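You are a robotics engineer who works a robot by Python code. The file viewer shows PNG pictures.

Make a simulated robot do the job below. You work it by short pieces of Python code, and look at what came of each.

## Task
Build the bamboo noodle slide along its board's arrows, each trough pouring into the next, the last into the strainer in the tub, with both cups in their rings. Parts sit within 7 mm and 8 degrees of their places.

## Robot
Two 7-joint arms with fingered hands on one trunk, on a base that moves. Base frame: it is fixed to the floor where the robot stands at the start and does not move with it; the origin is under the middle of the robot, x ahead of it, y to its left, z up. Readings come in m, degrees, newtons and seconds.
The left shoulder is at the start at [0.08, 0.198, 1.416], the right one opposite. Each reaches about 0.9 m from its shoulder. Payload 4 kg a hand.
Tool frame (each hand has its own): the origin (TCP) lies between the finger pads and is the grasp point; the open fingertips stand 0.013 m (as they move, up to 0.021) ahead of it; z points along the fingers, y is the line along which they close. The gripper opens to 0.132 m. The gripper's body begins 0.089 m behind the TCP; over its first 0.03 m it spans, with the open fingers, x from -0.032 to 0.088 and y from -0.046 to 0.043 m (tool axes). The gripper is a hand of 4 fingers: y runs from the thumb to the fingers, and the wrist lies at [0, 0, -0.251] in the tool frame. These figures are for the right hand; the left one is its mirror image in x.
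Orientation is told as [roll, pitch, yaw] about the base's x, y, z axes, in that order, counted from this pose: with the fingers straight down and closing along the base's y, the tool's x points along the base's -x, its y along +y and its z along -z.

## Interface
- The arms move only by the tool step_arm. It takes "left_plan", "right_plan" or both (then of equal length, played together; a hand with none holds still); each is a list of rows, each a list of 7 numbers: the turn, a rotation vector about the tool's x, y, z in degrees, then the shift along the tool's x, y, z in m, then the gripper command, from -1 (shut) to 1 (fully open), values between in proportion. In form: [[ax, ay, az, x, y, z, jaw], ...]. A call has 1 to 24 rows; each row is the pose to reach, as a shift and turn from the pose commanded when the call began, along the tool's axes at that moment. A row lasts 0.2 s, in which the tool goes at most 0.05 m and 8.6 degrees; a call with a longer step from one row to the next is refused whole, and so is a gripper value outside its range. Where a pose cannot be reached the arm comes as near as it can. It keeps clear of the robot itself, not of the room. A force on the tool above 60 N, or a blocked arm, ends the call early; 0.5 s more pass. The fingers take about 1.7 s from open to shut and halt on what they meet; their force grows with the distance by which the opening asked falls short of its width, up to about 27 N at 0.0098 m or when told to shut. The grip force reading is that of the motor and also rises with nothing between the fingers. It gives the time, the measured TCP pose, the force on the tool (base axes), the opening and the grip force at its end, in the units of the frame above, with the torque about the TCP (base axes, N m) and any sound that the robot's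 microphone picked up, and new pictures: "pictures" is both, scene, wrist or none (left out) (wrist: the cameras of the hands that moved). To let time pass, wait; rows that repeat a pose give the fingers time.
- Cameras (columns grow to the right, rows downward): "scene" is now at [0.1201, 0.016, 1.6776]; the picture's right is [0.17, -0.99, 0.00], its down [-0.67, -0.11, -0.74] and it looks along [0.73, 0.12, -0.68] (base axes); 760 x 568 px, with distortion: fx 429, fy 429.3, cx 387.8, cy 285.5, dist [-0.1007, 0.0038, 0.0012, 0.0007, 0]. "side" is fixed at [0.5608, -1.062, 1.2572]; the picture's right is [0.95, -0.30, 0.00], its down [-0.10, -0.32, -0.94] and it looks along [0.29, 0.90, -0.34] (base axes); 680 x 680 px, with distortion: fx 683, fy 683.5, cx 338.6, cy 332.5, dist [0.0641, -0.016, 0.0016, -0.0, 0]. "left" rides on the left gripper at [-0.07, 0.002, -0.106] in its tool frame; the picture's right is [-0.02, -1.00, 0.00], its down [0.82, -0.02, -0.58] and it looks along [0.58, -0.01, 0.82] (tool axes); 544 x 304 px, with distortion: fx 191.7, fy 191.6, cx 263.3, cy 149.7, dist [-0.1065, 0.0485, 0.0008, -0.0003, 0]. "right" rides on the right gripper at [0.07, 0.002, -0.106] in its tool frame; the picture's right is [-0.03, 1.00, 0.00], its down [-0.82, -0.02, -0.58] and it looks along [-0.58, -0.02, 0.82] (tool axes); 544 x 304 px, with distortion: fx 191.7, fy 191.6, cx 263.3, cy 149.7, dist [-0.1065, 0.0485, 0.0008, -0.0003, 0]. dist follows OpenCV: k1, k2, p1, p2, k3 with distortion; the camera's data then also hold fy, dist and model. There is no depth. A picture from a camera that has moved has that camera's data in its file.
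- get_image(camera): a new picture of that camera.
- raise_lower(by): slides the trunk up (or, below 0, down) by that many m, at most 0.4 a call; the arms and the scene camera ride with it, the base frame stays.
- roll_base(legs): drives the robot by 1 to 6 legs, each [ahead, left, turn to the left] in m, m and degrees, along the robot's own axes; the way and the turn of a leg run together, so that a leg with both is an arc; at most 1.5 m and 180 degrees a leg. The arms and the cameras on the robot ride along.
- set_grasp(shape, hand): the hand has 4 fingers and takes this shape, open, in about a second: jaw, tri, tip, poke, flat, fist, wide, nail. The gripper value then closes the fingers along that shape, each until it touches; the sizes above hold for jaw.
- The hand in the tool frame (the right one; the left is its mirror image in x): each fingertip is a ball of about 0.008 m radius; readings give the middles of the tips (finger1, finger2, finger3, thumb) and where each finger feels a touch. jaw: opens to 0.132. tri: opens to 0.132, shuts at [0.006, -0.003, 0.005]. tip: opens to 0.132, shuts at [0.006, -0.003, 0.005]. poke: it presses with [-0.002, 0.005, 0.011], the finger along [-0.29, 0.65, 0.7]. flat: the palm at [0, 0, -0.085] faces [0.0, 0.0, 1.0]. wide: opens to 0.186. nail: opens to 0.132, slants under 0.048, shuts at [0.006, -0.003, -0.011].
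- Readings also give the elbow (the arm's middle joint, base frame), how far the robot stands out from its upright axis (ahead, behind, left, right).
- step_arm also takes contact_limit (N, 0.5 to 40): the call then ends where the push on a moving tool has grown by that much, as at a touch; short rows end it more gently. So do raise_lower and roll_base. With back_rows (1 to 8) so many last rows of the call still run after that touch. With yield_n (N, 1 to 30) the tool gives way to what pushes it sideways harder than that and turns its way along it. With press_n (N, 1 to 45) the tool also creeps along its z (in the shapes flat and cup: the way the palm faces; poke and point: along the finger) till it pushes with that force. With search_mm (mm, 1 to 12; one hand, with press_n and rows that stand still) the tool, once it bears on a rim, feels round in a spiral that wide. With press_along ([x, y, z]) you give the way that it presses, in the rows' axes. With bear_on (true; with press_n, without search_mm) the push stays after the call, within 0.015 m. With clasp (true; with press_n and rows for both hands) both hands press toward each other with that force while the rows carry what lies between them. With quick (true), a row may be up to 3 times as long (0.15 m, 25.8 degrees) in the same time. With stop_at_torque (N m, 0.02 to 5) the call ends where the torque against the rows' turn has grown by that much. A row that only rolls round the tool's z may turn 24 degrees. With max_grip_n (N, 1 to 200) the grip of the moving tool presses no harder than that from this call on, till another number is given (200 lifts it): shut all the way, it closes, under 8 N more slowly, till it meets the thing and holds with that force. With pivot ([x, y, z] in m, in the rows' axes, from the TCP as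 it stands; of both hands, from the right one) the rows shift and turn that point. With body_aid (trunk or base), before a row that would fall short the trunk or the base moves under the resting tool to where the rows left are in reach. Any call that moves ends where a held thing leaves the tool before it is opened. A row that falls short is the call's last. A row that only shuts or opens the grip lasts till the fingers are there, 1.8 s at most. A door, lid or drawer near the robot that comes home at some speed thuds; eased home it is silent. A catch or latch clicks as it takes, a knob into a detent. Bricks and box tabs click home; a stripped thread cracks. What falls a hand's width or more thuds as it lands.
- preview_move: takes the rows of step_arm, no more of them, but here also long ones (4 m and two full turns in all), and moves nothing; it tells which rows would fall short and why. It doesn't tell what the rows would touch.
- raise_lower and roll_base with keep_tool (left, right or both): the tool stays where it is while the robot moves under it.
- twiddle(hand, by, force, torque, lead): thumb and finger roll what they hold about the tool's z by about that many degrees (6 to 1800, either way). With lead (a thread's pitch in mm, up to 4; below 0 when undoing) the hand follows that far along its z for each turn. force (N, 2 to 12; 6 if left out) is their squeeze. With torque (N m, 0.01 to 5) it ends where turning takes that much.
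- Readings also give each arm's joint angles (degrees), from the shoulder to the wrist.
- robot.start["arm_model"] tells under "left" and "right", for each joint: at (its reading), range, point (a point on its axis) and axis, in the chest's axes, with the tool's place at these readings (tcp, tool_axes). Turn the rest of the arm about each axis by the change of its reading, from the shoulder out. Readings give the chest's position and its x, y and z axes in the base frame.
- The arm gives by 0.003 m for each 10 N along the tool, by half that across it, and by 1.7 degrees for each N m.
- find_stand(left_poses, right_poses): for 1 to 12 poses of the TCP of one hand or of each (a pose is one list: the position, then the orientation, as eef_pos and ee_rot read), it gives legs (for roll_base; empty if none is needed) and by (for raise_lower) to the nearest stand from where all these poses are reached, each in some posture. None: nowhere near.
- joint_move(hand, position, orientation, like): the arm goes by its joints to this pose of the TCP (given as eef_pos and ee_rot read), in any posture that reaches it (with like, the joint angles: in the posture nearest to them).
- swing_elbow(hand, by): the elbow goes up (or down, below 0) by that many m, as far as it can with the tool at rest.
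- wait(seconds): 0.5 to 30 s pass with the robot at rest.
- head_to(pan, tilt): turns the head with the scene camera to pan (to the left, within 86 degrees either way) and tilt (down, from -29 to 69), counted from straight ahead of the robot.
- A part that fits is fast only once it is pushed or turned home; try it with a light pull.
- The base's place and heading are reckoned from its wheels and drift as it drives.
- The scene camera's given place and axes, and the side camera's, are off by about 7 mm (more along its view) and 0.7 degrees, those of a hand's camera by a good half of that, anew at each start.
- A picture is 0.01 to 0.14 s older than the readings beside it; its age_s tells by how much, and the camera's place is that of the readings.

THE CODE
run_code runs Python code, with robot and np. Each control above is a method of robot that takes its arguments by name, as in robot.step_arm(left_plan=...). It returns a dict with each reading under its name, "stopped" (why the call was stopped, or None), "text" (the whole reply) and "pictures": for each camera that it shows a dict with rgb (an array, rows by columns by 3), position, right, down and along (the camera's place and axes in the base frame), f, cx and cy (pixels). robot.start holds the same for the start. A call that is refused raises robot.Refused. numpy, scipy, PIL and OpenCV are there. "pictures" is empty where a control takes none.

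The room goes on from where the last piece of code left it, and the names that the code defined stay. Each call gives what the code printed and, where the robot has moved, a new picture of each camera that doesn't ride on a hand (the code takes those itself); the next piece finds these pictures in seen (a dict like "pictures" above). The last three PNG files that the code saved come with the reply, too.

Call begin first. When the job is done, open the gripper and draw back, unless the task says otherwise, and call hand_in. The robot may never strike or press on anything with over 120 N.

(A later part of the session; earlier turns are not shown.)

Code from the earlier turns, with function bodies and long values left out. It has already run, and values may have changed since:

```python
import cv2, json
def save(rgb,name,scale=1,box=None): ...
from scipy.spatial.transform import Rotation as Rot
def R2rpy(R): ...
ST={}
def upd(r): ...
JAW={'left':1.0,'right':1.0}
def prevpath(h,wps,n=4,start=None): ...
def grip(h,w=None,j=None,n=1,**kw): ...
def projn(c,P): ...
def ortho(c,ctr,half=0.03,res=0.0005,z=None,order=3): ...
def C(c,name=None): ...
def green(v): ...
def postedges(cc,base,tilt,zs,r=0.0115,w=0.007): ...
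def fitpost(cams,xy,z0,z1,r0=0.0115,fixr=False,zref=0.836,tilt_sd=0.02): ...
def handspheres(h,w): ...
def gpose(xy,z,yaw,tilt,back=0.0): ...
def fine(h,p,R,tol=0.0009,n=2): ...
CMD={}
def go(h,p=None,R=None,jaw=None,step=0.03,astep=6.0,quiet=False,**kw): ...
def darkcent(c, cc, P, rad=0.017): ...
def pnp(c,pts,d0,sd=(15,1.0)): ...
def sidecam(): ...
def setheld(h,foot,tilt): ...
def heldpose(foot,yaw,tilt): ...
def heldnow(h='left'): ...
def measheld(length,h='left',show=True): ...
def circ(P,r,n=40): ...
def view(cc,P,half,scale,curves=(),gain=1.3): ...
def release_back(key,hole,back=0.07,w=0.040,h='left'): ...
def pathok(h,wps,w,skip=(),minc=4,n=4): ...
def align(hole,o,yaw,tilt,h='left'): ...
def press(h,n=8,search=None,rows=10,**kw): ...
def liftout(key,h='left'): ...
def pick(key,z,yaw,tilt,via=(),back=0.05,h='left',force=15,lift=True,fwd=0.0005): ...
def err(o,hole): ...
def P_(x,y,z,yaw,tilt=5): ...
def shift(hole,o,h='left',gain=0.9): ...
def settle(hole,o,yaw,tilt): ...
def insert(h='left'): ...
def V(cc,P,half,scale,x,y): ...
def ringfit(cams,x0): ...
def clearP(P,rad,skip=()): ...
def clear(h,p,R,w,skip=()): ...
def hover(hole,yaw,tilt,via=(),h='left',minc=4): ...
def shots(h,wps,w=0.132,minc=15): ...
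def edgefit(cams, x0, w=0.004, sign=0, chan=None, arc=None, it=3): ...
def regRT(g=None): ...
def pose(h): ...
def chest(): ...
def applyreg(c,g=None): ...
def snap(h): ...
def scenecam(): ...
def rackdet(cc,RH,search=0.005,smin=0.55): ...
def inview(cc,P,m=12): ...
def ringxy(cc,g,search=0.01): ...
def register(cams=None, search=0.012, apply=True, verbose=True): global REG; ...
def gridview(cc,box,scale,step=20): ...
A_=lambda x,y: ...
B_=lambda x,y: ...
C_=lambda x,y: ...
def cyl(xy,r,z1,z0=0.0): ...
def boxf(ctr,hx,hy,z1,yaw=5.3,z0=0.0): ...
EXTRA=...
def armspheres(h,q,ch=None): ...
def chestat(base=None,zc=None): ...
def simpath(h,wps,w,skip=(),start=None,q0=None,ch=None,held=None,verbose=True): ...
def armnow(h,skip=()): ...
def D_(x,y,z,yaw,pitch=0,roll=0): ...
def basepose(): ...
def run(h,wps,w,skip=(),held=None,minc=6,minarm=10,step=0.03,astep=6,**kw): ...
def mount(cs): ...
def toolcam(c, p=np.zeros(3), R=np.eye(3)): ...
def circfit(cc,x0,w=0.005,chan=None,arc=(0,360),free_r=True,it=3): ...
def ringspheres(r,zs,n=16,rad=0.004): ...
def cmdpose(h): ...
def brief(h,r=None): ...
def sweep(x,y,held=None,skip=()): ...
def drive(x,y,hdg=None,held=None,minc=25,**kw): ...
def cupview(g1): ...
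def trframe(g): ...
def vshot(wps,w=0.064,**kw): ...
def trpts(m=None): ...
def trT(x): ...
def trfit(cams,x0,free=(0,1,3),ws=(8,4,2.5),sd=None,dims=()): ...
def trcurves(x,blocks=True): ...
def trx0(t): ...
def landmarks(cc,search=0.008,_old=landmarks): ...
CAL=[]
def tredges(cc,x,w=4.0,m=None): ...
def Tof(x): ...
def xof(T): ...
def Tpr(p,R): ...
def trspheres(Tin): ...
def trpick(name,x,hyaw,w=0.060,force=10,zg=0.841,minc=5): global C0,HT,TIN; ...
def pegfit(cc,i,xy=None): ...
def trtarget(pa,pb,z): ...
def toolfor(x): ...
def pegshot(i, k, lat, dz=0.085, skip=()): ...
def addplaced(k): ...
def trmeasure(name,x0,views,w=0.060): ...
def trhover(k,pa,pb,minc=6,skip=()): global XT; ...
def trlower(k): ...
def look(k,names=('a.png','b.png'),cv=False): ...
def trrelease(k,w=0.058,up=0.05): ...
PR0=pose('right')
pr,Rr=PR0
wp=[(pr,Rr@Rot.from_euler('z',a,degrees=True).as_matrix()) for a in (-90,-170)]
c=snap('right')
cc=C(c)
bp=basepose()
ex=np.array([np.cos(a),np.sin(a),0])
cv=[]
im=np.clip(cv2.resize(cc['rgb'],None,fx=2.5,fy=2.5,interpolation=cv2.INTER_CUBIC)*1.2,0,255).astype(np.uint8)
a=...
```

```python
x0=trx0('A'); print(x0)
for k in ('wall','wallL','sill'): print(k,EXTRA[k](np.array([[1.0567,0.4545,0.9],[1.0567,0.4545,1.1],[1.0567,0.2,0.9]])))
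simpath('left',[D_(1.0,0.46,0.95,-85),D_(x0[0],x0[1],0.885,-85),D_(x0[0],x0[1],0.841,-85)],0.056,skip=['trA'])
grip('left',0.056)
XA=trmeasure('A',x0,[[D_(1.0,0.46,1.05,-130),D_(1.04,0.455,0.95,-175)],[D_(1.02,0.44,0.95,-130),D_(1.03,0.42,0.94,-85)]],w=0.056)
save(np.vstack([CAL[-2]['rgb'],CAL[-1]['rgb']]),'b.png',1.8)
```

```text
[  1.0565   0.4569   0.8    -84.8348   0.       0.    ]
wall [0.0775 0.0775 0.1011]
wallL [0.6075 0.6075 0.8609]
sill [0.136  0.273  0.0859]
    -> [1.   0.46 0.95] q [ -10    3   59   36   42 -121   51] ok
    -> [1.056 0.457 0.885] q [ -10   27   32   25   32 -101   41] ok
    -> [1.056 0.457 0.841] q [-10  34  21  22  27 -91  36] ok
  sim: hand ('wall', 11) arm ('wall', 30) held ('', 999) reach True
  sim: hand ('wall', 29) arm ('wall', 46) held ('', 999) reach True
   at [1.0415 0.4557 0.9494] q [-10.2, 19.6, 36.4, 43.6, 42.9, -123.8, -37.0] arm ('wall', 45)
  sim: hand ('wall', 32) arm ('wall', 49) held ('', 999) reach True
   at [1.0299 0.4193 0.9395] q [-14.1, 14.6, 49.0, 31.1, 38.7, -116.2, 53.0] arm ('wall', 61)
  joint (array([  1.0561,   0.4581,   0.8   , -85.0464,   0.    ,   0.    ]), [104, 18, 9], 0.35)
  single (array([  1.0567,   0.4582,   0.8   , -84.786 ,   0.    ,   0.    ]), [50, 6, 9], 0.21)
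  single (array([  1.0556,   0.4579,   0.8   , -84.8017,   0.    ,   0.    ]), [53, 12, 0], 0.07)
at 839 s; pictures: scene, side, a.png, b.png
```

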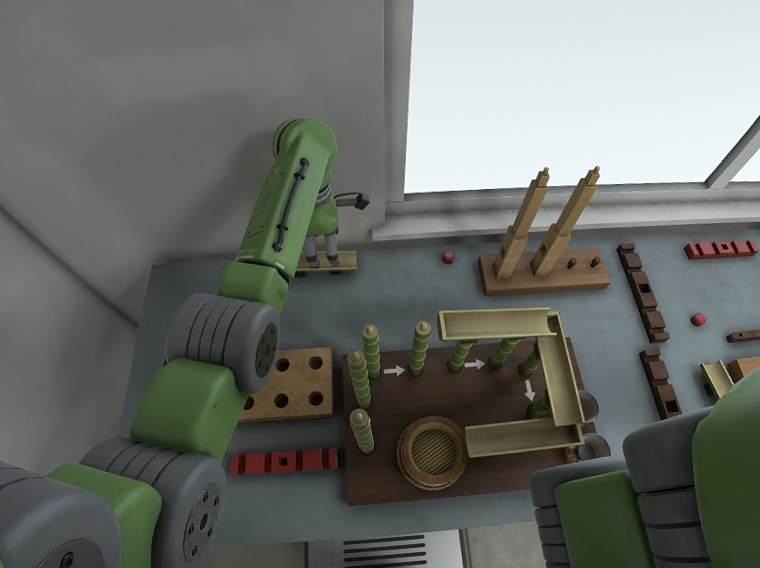

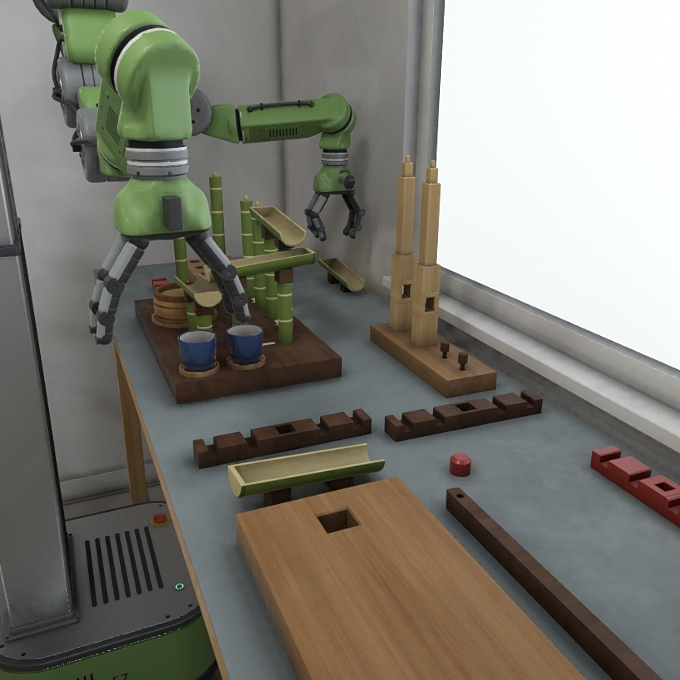

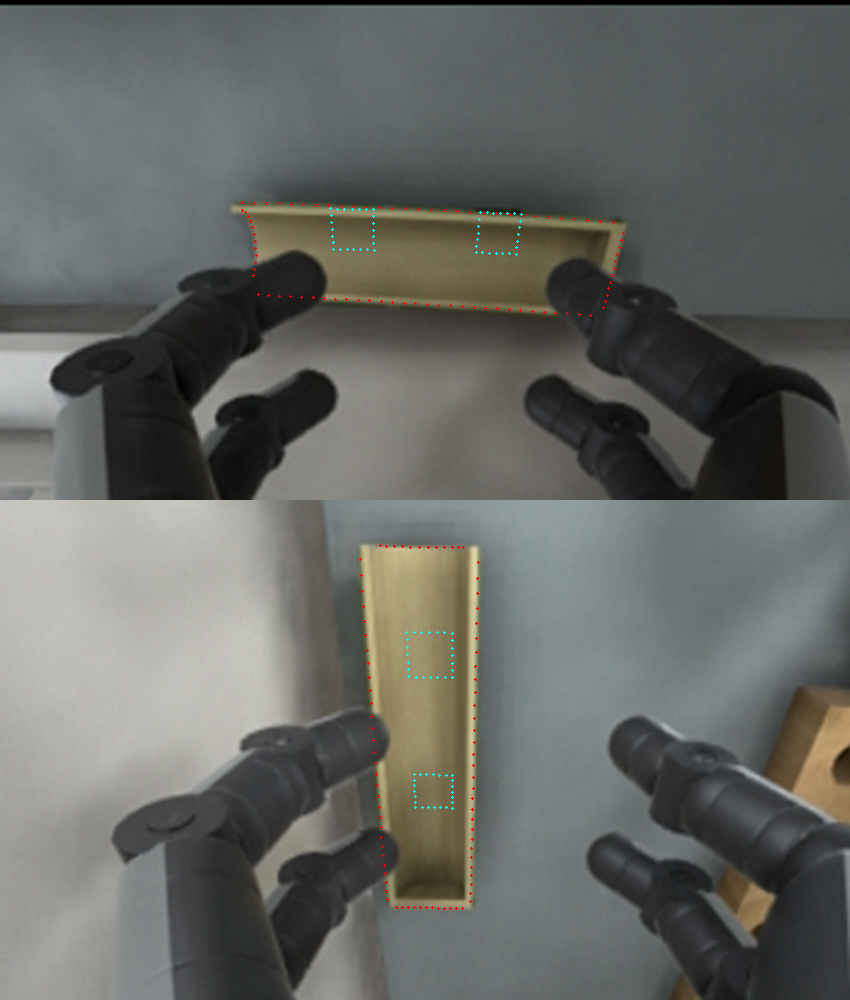

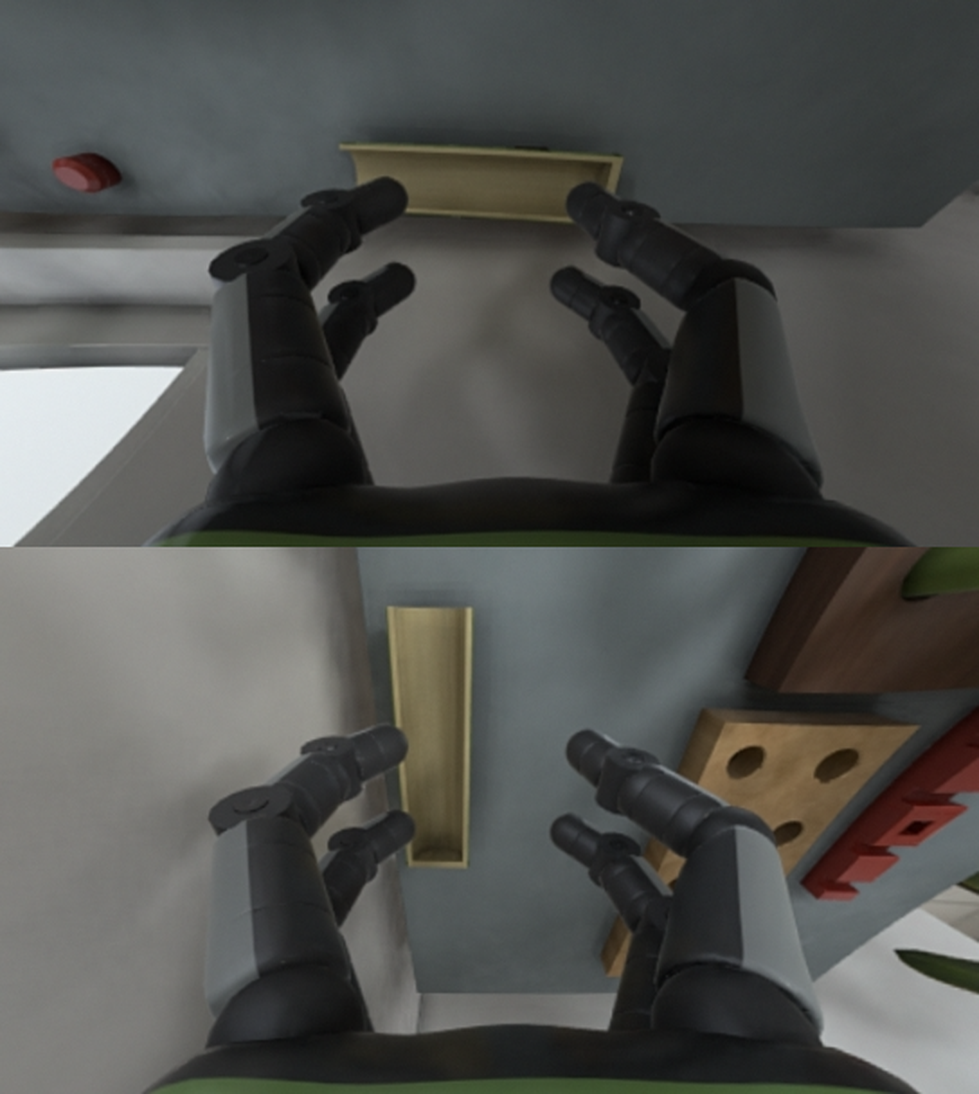

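```python
xa=XA.copy(); xa[:2]=[1.0563,0.4567]; xa[3]=-84.8
r=run('left',[D_(xa[0],xa[1],0.90,xa[3])],0.056,step=0.008,contact_limit=3,minc=5); assert not r['stopped']
trpick('A',xa,xa[3],w=0.056)
```

```text
sim: hand ('wall', 11) arm ('wall', 30) held ('', 999) reach True
   at [1.058  0.4574 0.8994] q [-9.8, 25.4, 34.9, 26.7, 33.1, -105.1, 42.9] arm ('wall', 30)
  sim: hand ('wall', 11) arm ('wall', 30) held ('', 999) reach True
   at [1.0571 0.4574 0.8847] q [-9.6, 26.4, 32.3, 26.2, 32.2, -102.3, 41.3] arm ('wall', 31)
  sim: hand ('wall', 11) arm ('wall', 29) held ('', 999) reach True
   at [1.0565 0.4561 0.8408] q [-9.7, 32.7, 21.3, 22.9, 27.7, -91.9, 36.8] arm ('wall', 32)
left pos [1.0564 0.4562 0.8406] rot [ -0.1  -0.4 -84.9] F [-0.7, -0.7, -1.0] T [0.0, -0.01, 0.0] w 0.0406 g 10.1 stop: 
   [[-0.0175, 0.0289, 0.0049], [0.0185, 0.028, 0.005], [0.0181, -0.0269, 0.0043], [-0.0181, -0.0272, 0.0045]] [[-0.0192, 0.0243, 0.0043], [0.0184, 0.0232, 0.0034], [0.0184, -0.0217, 0.0042], [-0.0193, -0.0223, 0.004]]
   cmd [1.0564 0.4565 0.8409] meas [1.0564 0.4562 0.8406]
   on table (z fixed) (array([  1.0552,   0.4616,   0.8   , -84.4629,   0.    ,   0.    ]), [57, 12, 0], 0.24)
   free (array([  1.055 ,   0.46  ,   0.8009, -84.4264,   0.0688,  -0.5267]), [56, 12, 0], 0.11)
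   [0.05, -0.01, -0.23] [[-0.0189, 0.0245, 0.004], [0.0182, 0.0224, 0.0035], [0.0181, -0.0217, 0.0035], [-0.0193, -0.022, 0.0042]]
   lifted (array([  1.055 ,   0.4604,   0.8005, -84.4591,   0.2706,  -0.39  ]), [56, 12, 0], 0.11) change [ 0.   0.4 -0.4 -0.   0.2  0.1]
   along-axis disagreement mm 5.0
   in hand [-0.0031 -0.0007 -0.0412  0.3357  0.281   0.1316]
at 849 s; pictures: scene, side, a.png
```

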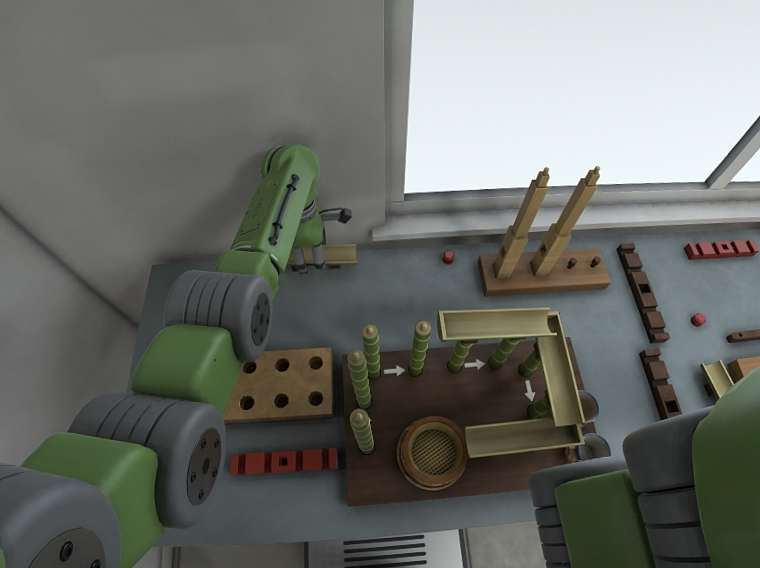

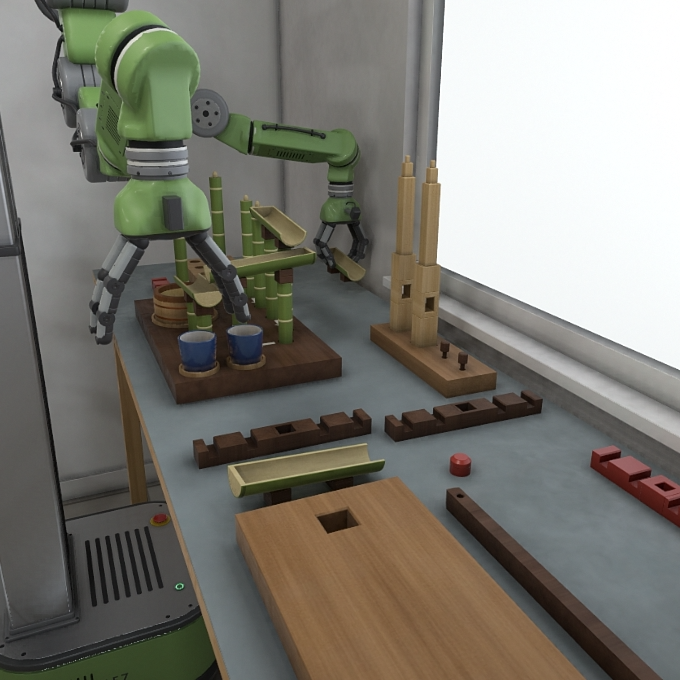

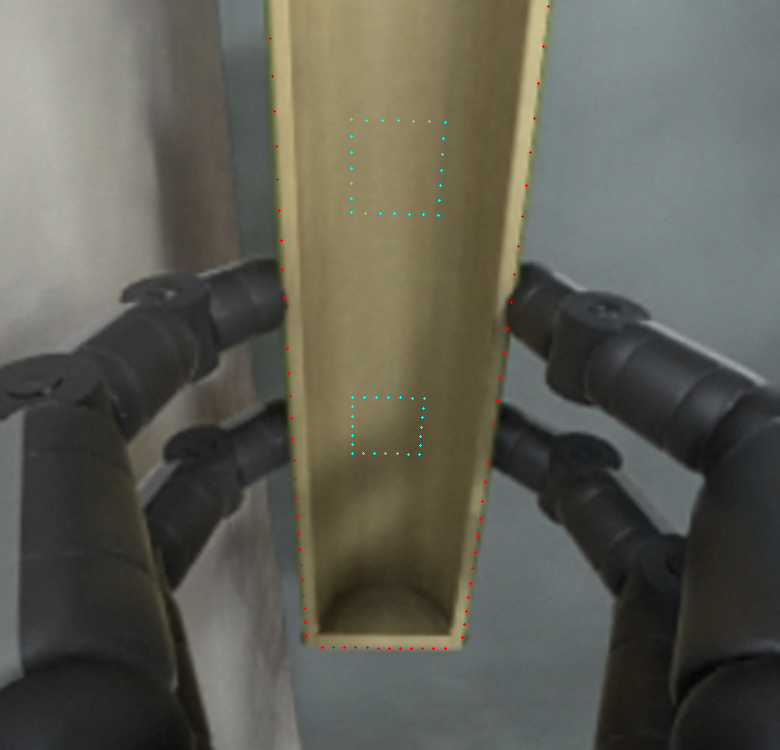

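```python
TIN[0,3]-=0.0007; print(TIN[:3,3])
run('left',[D_(1.03,0.455,0.89,-85),D_(1.0,0.46,1.0,-85),D_(0.99,0.47,1.17,-85)],0.045,held=HT)
drive(0.275,0.03,held=HT); upd(robot.head_to(pan=12,tilt=58)); register(); print(basepose(),pose('left')[0],chest()[0]); brief('left')
c=snap('left'); cc=toolcam(c,*cmdpose('left')); xh=xof(Tpr(*cmdpose('left'))@TIN); print(xh,trfit([cc],xh,free=(0,1,2,3,4,5),ws=(3,2))[:3]); save(c['rgb'],'b.png',1.6)
```

```text
[ 0.0024 -0.0007  0.0412]
  sim: hand ('wall', 21) arm ('wall', 38) held ('table', 32) reach True
   at [0.9891 0.4689 1.1691] q [-8.8, 8.7, 96.4, 10.7, 66.7, -155.4, 75.2] arm ('wall', 96)
  sweep clearance ('wall', 79)
base [0.2745 0.028  5.4395] chest z 1.4076 stop: None
register ['a1', 'a2', 'a4'] shift mm [-0.1 -0.9] deg -0.02 rms px 0.18
[0.2743 0.0273 5.4231] [0.8051 0.2028 1.1694] [0.2764 0.0252 1.4074]
left pos [0.8051 0.2028 1.1694] rot [  0.1  -0.1 -84.7] F [0.3, -0.2, -0.3] T [0.02, -0.02, -0.02] w 0.0406 g 9.8 stop: 
[  0.8043   0.2051   1.1282 -84.3407   0.1804   0.231 ] (array([  0.8039,   0.2063,   1.1299, -84.2848,  -0.8416,   0.0498]), [56, 8, 0], 0.13)
at 857 s; pictures: scene, side, b.png
```

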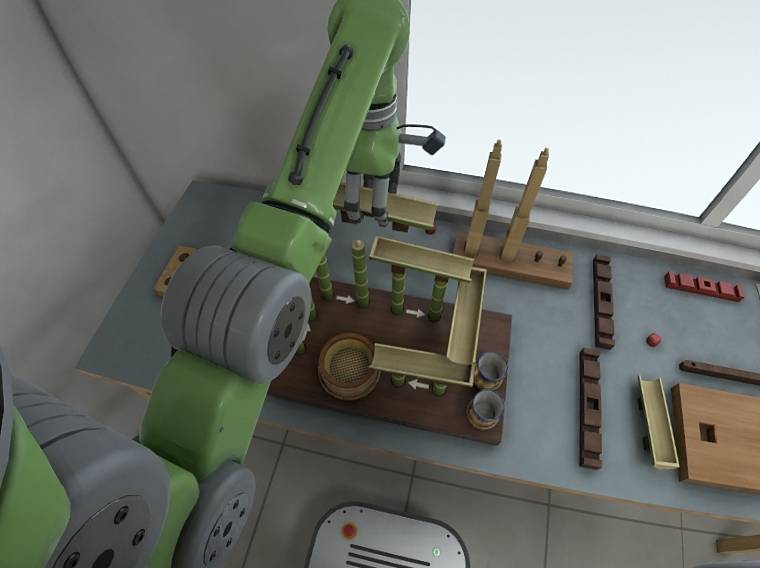

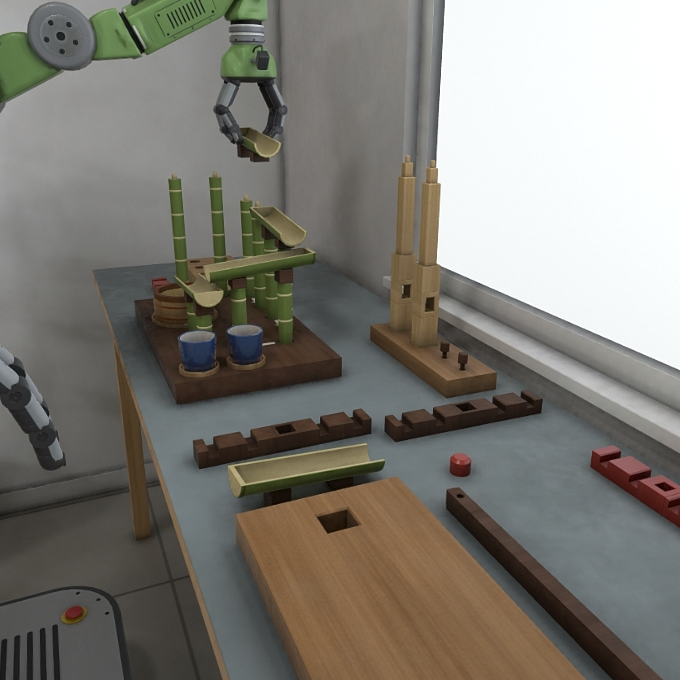

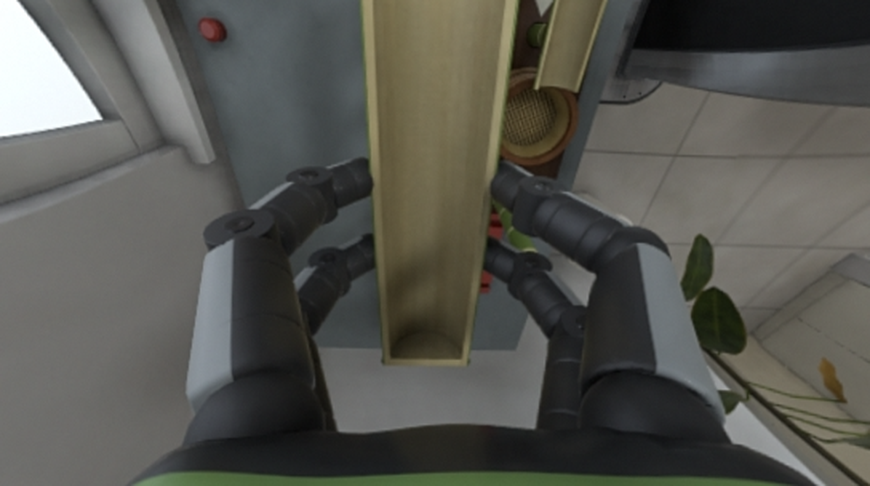

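```python
run('left',[D_(0.86,0.28,1.14,-85)],0.045,held=HT)
pa,ia=pegshot(2,1,0.062); pb,ib=pegshot(3,1,0.062)
print(pa,pb,np.linalg.norm(pa[:2]-pb[:2])); save(np.hstack([ia,ib]),'a.png')
```

```text
sim: hand ('B3', 80) arm ('B5', 174) held ('B3', 59) reach True
   at [0.8596 0.2792 1.1393] q [-0.1, 23.3, 72.6, 17.0, 60.6, -148.2, 59.9] arm ('B5', 178)
  sim: hand ('F5', 65) arm ('B5', 154) held ('F5', 54) reach True
   at [0.8673 0.3603 1.1207] q [8.4, 28.3, 62.4, 20.0, 57.1, -143.7, 47.9] arm ('B5', 157)
  peg 3 (array([0.8095, 0.3221, 1.0364, 0.0115]), 0.65, 0.11) d mm [-0.6  1.2] | by camera reading [-0.8  1.9]
  sim: hand ('F5', 64) arm ('B5', 159) held ('pl2', 50) reach True
   at [0.8737 0.2804 1.1196] q [-0.1, 25.9, 67.1, 17.3, 55.7, -142.2, 55.1] arm ('B5', 170)
  peg 4 (array([0.8168, 0.2432, 1.0364, 0.0116]), 0.8, 0.11) d mm [-0.5  1.7] | by camera reading [-1.1  1.6]
[0.8095 0.3221 1.0364 0.0115] [0.8168 0.2432 1.0364 0.0116] 0.07926691588500881
at 861 s; pictures: scene, side, a.png
```

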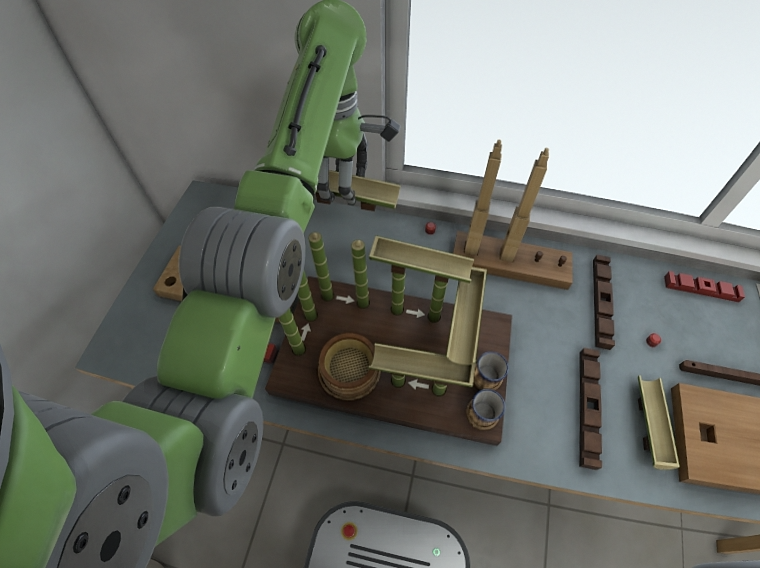

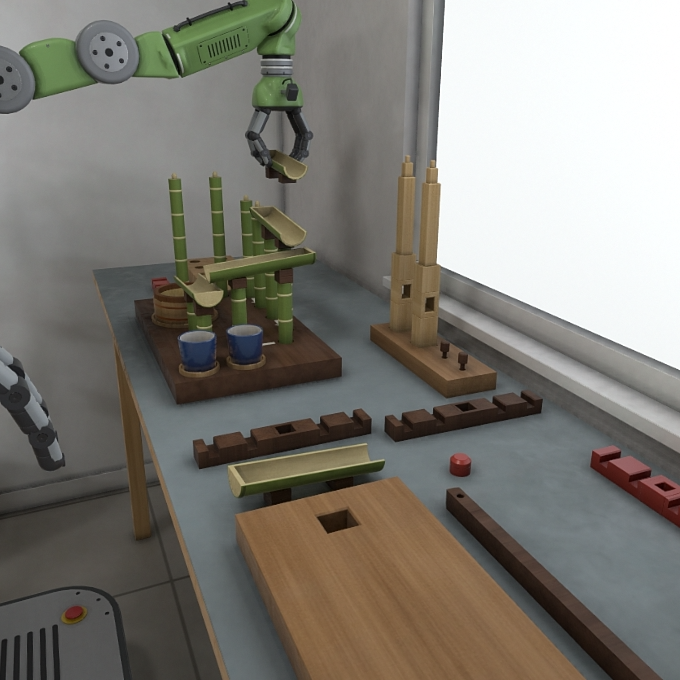

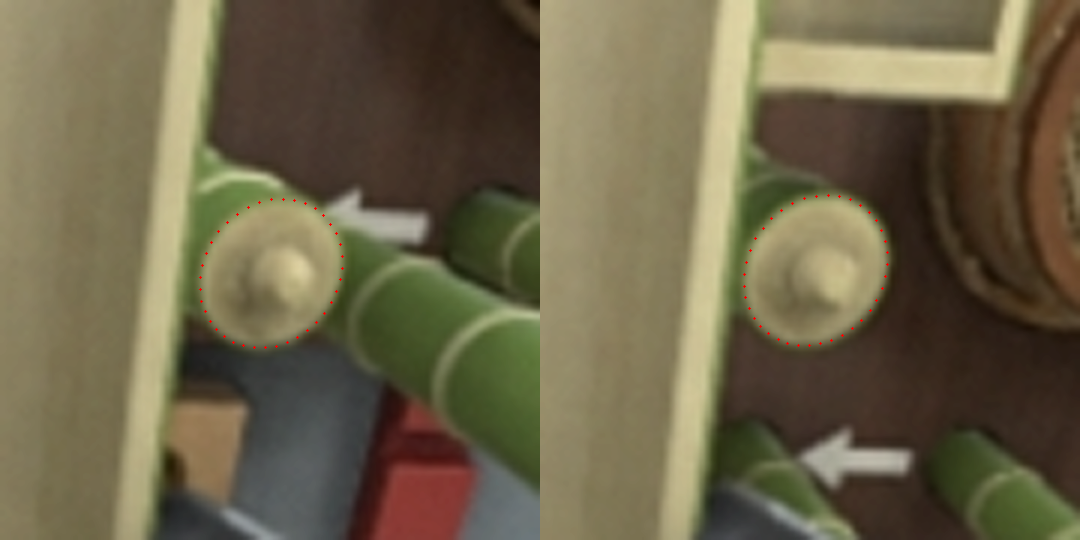

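```python
trhover(1,pa,pb); i1=look(1); trlower(1); i2=look(1)
save(np.hstack([i1[0],i2[0]]),'a.png'); save(np.hstack([i1[1],i2[1]]),'b.png')
```

```text
sim: hand ('F4', 41) arm ('B5', 172) held ('F5', 31) reach True
   at [0.812  0.2815 1.1195] q [0.7, 6.6, 87.6, 18.2, 60.1, -147.6, 58.7] arm ('B5', 188)
  sim: hand ('F4', 30) arm ('B5', 171) held ('pl2', 23) reach True
   at [0.8154 0.281  1.0955] q [0.5, 5.1, 83.9, 21.5, 57.0, -143.7, 55.8] arm ('B5', 173)
left pos [0.8153 0.281  1.0956] rot [ -0.3  -0.2 -85.1] F [-0.3, 0.4, -0.3] T [0.03, 0.01, -0.02] w 0.0412 g 9.9 stop: 
  want [0.8141 0.2806 1.0956]
left pos [0.8134 0.2784 1.0752] rot [ -0.3  -0.2 -85.1] F [0.7, 0.4, 0.3] T [-0.01, 0.04, 0.02] w 0.041 g 10.3 stop: stopped in row 14 (left hand): the force on the tool changed by as muc
   err mm [-0.7 -2.1  0.6] deg 0.21
[-0.13, 0.01, -0.42]
left pos [0.8132 0.2784 1.0753] rot [ -0.3  -0.2 -85.1] F [-0.1, -0.6, -0.4] T [-0.02, -0.03, 0.01] w 0.041 g 10.2 stop: 
frame [0.8121 0.2806 1.0341] want z 1.0364
at 870 s; pictures: scene, side, a.png, b.png
```

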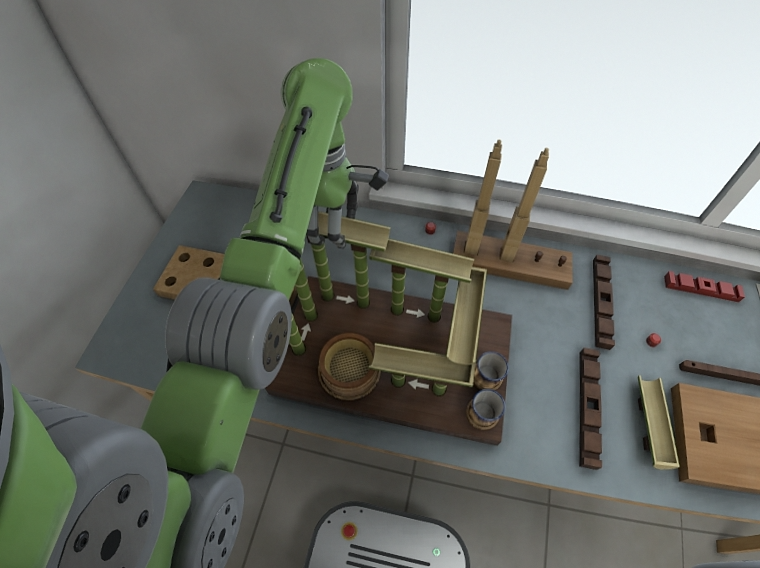

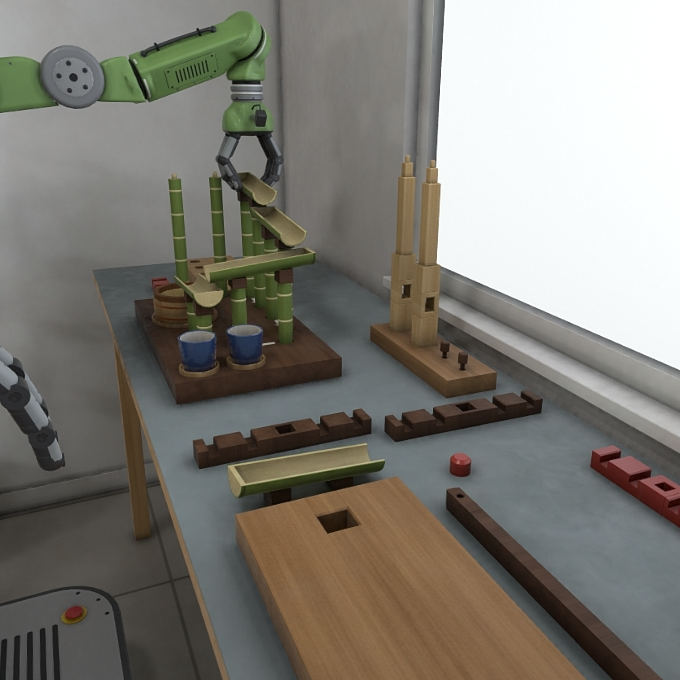

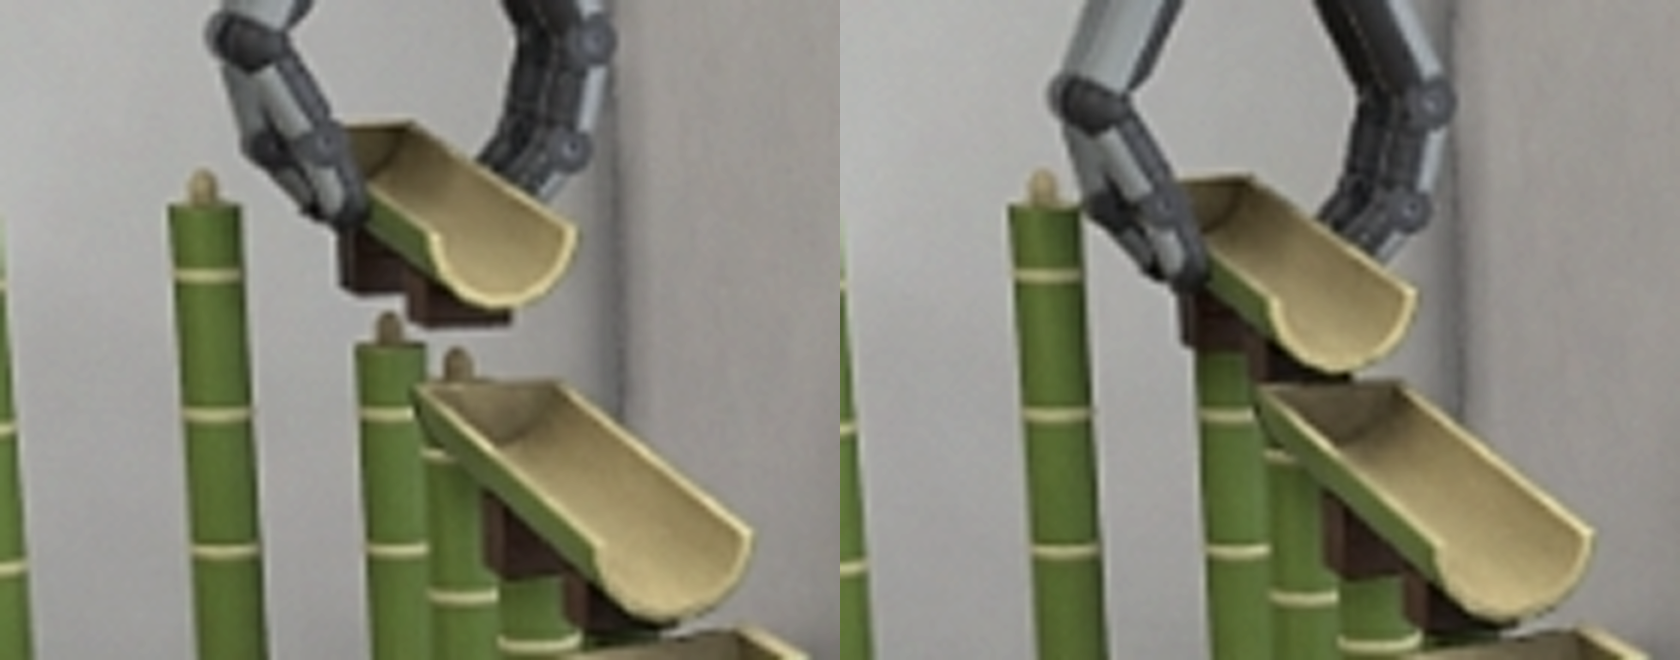

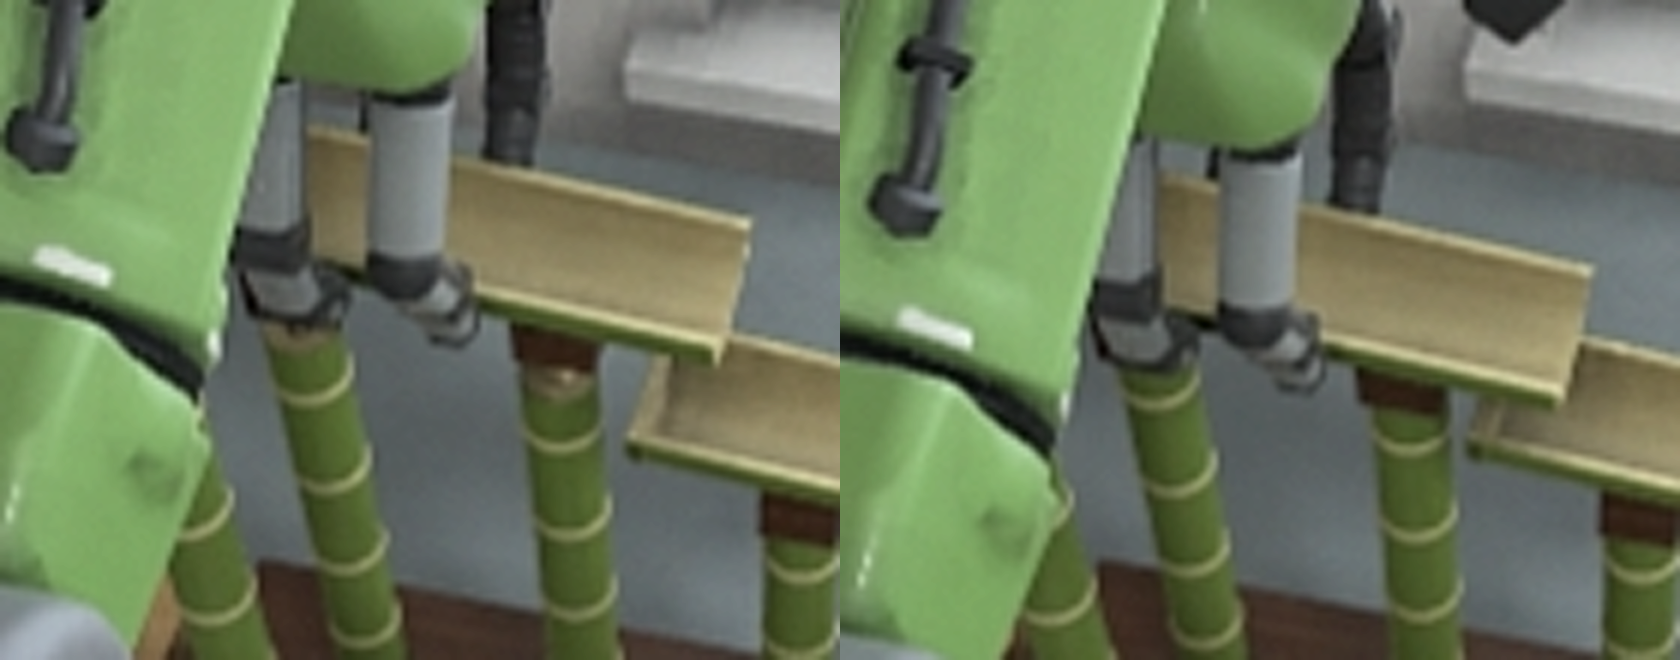

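```python
trrelease(1)
p,R=cmdpose('left')
run('left',[(np.r_[p[:2],1.17],R),D_(0.80,0.12,1.17,-130),D_(0.79,0.10,1.17,-171)],0.058)
i=look(1,cv=True); save(np.hstack(i),'b.png')
drive(0.22,-0.46); upd(robot.head_to(pan=38,tilt=52)); register(); print(basepose(),pose('left')[0],chest()[0],pose('right')[0])
```

```text
left pos [0.8131 0.2784 1.0755] rot [ -0.3  -0.2 -85.1] F [-0.2, -0.6, -0.1] T [-0.05, 0.0, -0.01] w 0.0576 g 0.0 stop: 
left pos [0.8132 0.2801 1.1266] rot [ -0.2  -0.1 -85.1] F [-0.2, 0.0, -0.2] T [0.0, 0.03, 0.0] w 0.0576 g 0.2 stop: 
   err mm [0.1 1.7 1.1] deg 0.14
  sim: hand ('pl1', 49) arm ('B5', 200) held ('', 999) reach True
   at [0.7901 0.1008 1.1696] q [-21.4, 9.7, 91.1, 17.6, 75.4, -165.0, 10.3] arm ('B5', 233)
  sweep clearance ('pl1', 97)
base [ 0.2161 -0.4616  5.1231] chest z 1.4069 stop: None
register ['r0', 'r2', 'r5', 'r6', 'r7', 'r9', 'a0', 'a1', 'a4'] shift mm [-0.1 -1.3] deg 0.19 rms px 0.17
[ 0.2184 -0.4646  5.3149] [ 0.734  -0.3934  1.1688] [ 0.2189 -0.4649  1.4081] [ 0.3689 -1.0912  1.0196]
at 884 s; pictures: scene, side, a.png, b.png
```

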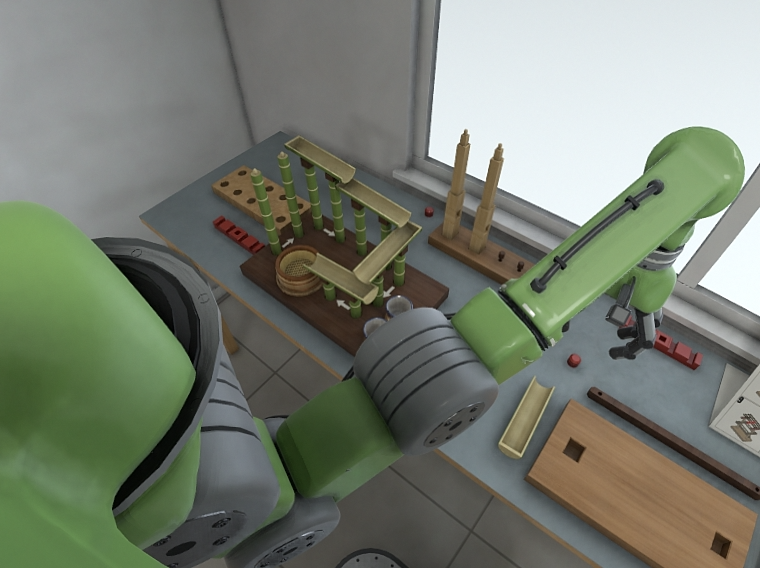

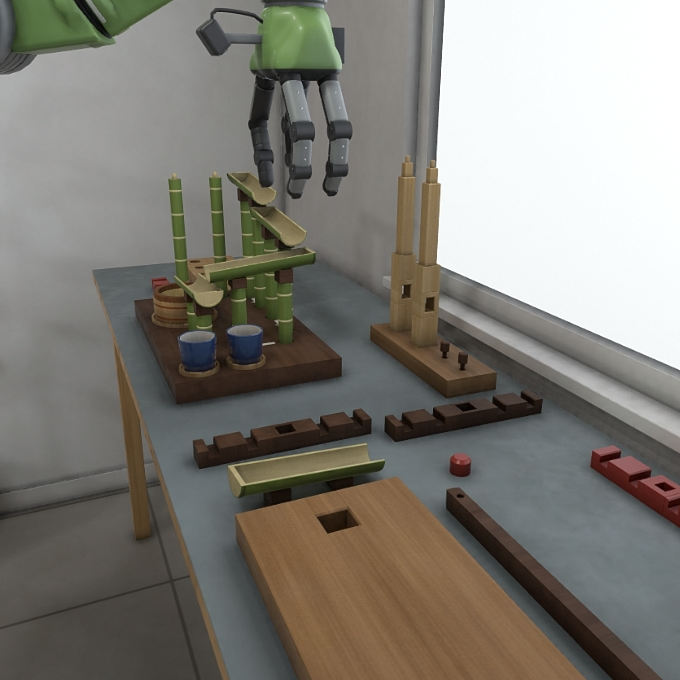

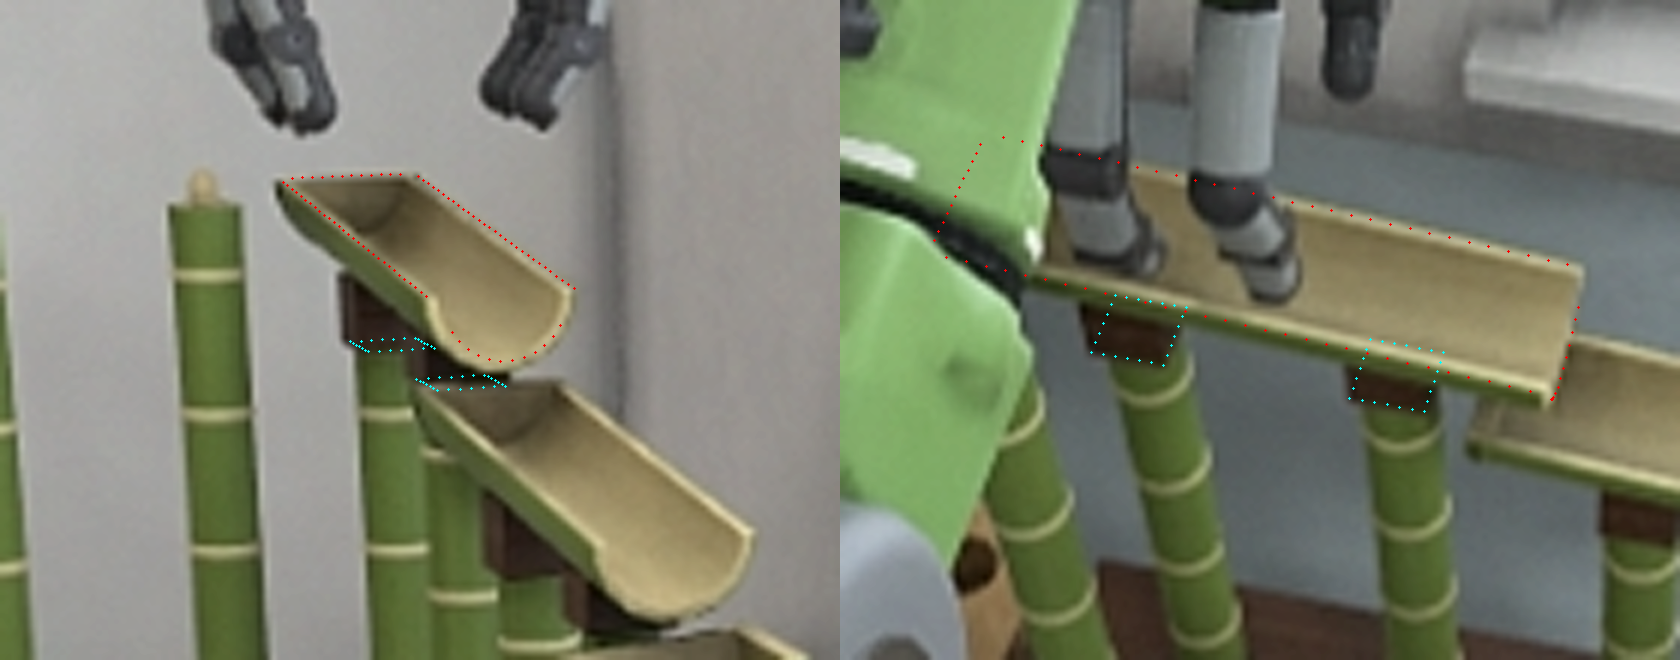

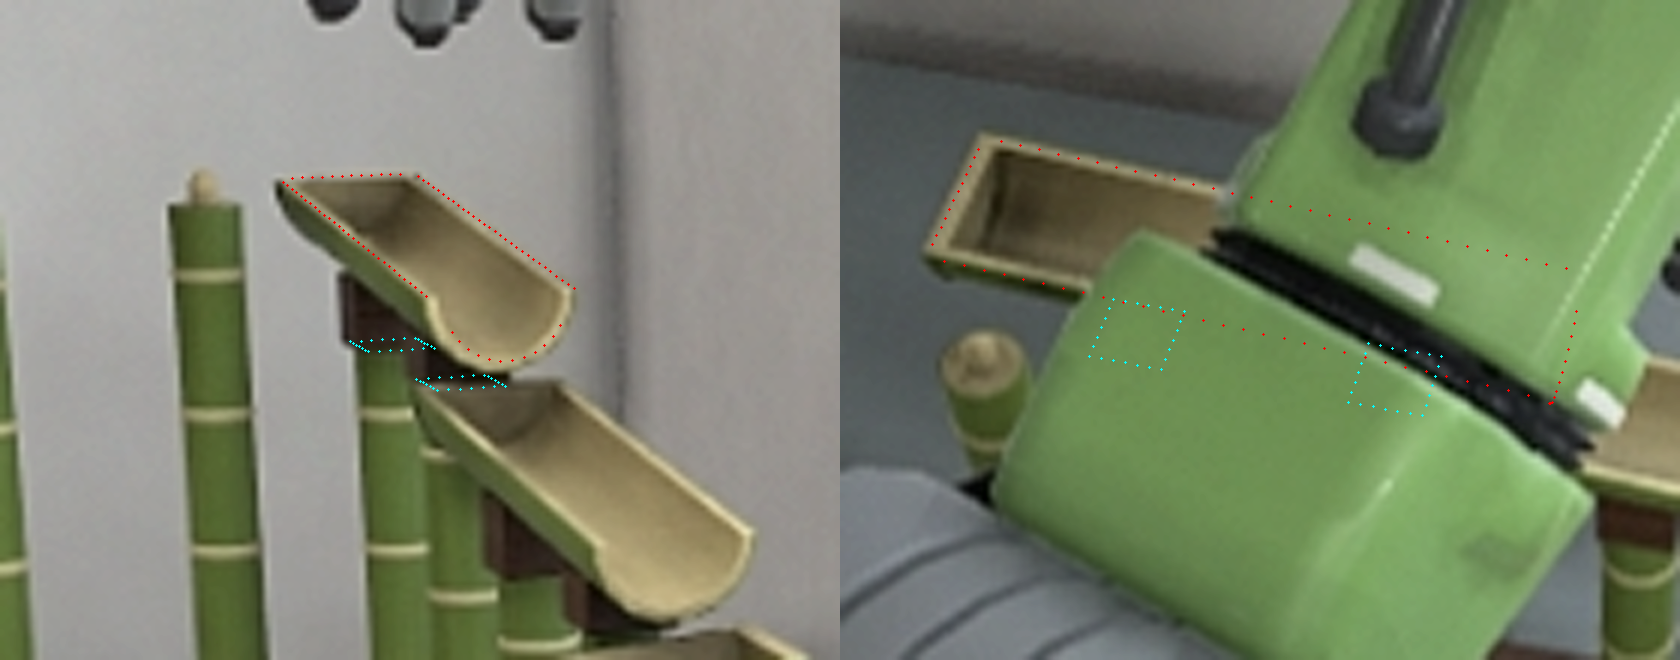

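```python
x0=trx0('D'); print(x0); grip('left',0.056)
XD=trmeasure('D',x0,[[D_(0.74,-0.37,1.05,-130),D_(0.74,-0.35,0.94,-81)],[D_(0.73,-0.37,0.95,-130),D_(0.705,-0.387,0.94,-171)]],w=0.056)
cc=toolcam(CAL[-1],*CAL[-1]['cmd'])
im,G=ortho(cc,np.array([0.745,-0.41,0.836]),0.07,0.00025,order=1); save(np.clip(im*1.2,0,255),'b.png',1.4); print(G[0,0],G[-1,-1],G.shape)
simpath('left',[D_(XD[0],XD[1],0.885,XD[3]-180),D_(XD[0],XD[1],0.841,XD[3]-180)],0.056,skip=['trD'])
```

```text
[ 0.7418 -0.3817  0.8     8.7466  0.      0.    ]
  sim: hand ('trD', 76) arm ('trD', 292) held ('', 999) reach True
   at [ 0.7419 -0.3494  0.9416] q [-16.0, -1.8, 67.7, 28.8, 39.3, -116.7, 59.3] arm ('trD', 295)
  sim: hand ('trD', 77) arm ('trD', 289) held ('', 999) reach True
   at [ 0.7044 -0.3871  0.94  ] q [-21.8, -8.3, 64.2, 43.8, 42.8, -123.4, -21.5] arm ('trD', 292)
  joint (array([ 0.7417, -0.3828,  0.8   ,  8.7586,  0.    ,  0.    ]), [120, 12, 21], 0.07)
  single (array([ 0.7417, -0.3828,  0.8   ,  8.812 ,  0.    ,  0.    ]), [60, 12, 12], 0.05)
  single (array([ 0.7419, -0.3828,  0.8   ,  8.6657,  0.    ,  0.    ]), [60, 0, 9], 0.07)
[ 0.815 -0.34   0.836] [ 0.675 -0.48   0.836] (561, 561, 3)
    -> [ 0.742 -0.383  0.885] q [ -20    6   48   37   36 -110  -31] ok
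    -> [ 0.742 -0.383  0.841] q [ -20   10   40   35   31 -101  -35] ok
  sim: hand ('dryboard', 6) arm ('dryboard', 214) held ('', 999) reach True
at 893 s; pictures: scene, side, a.png, b.png
```

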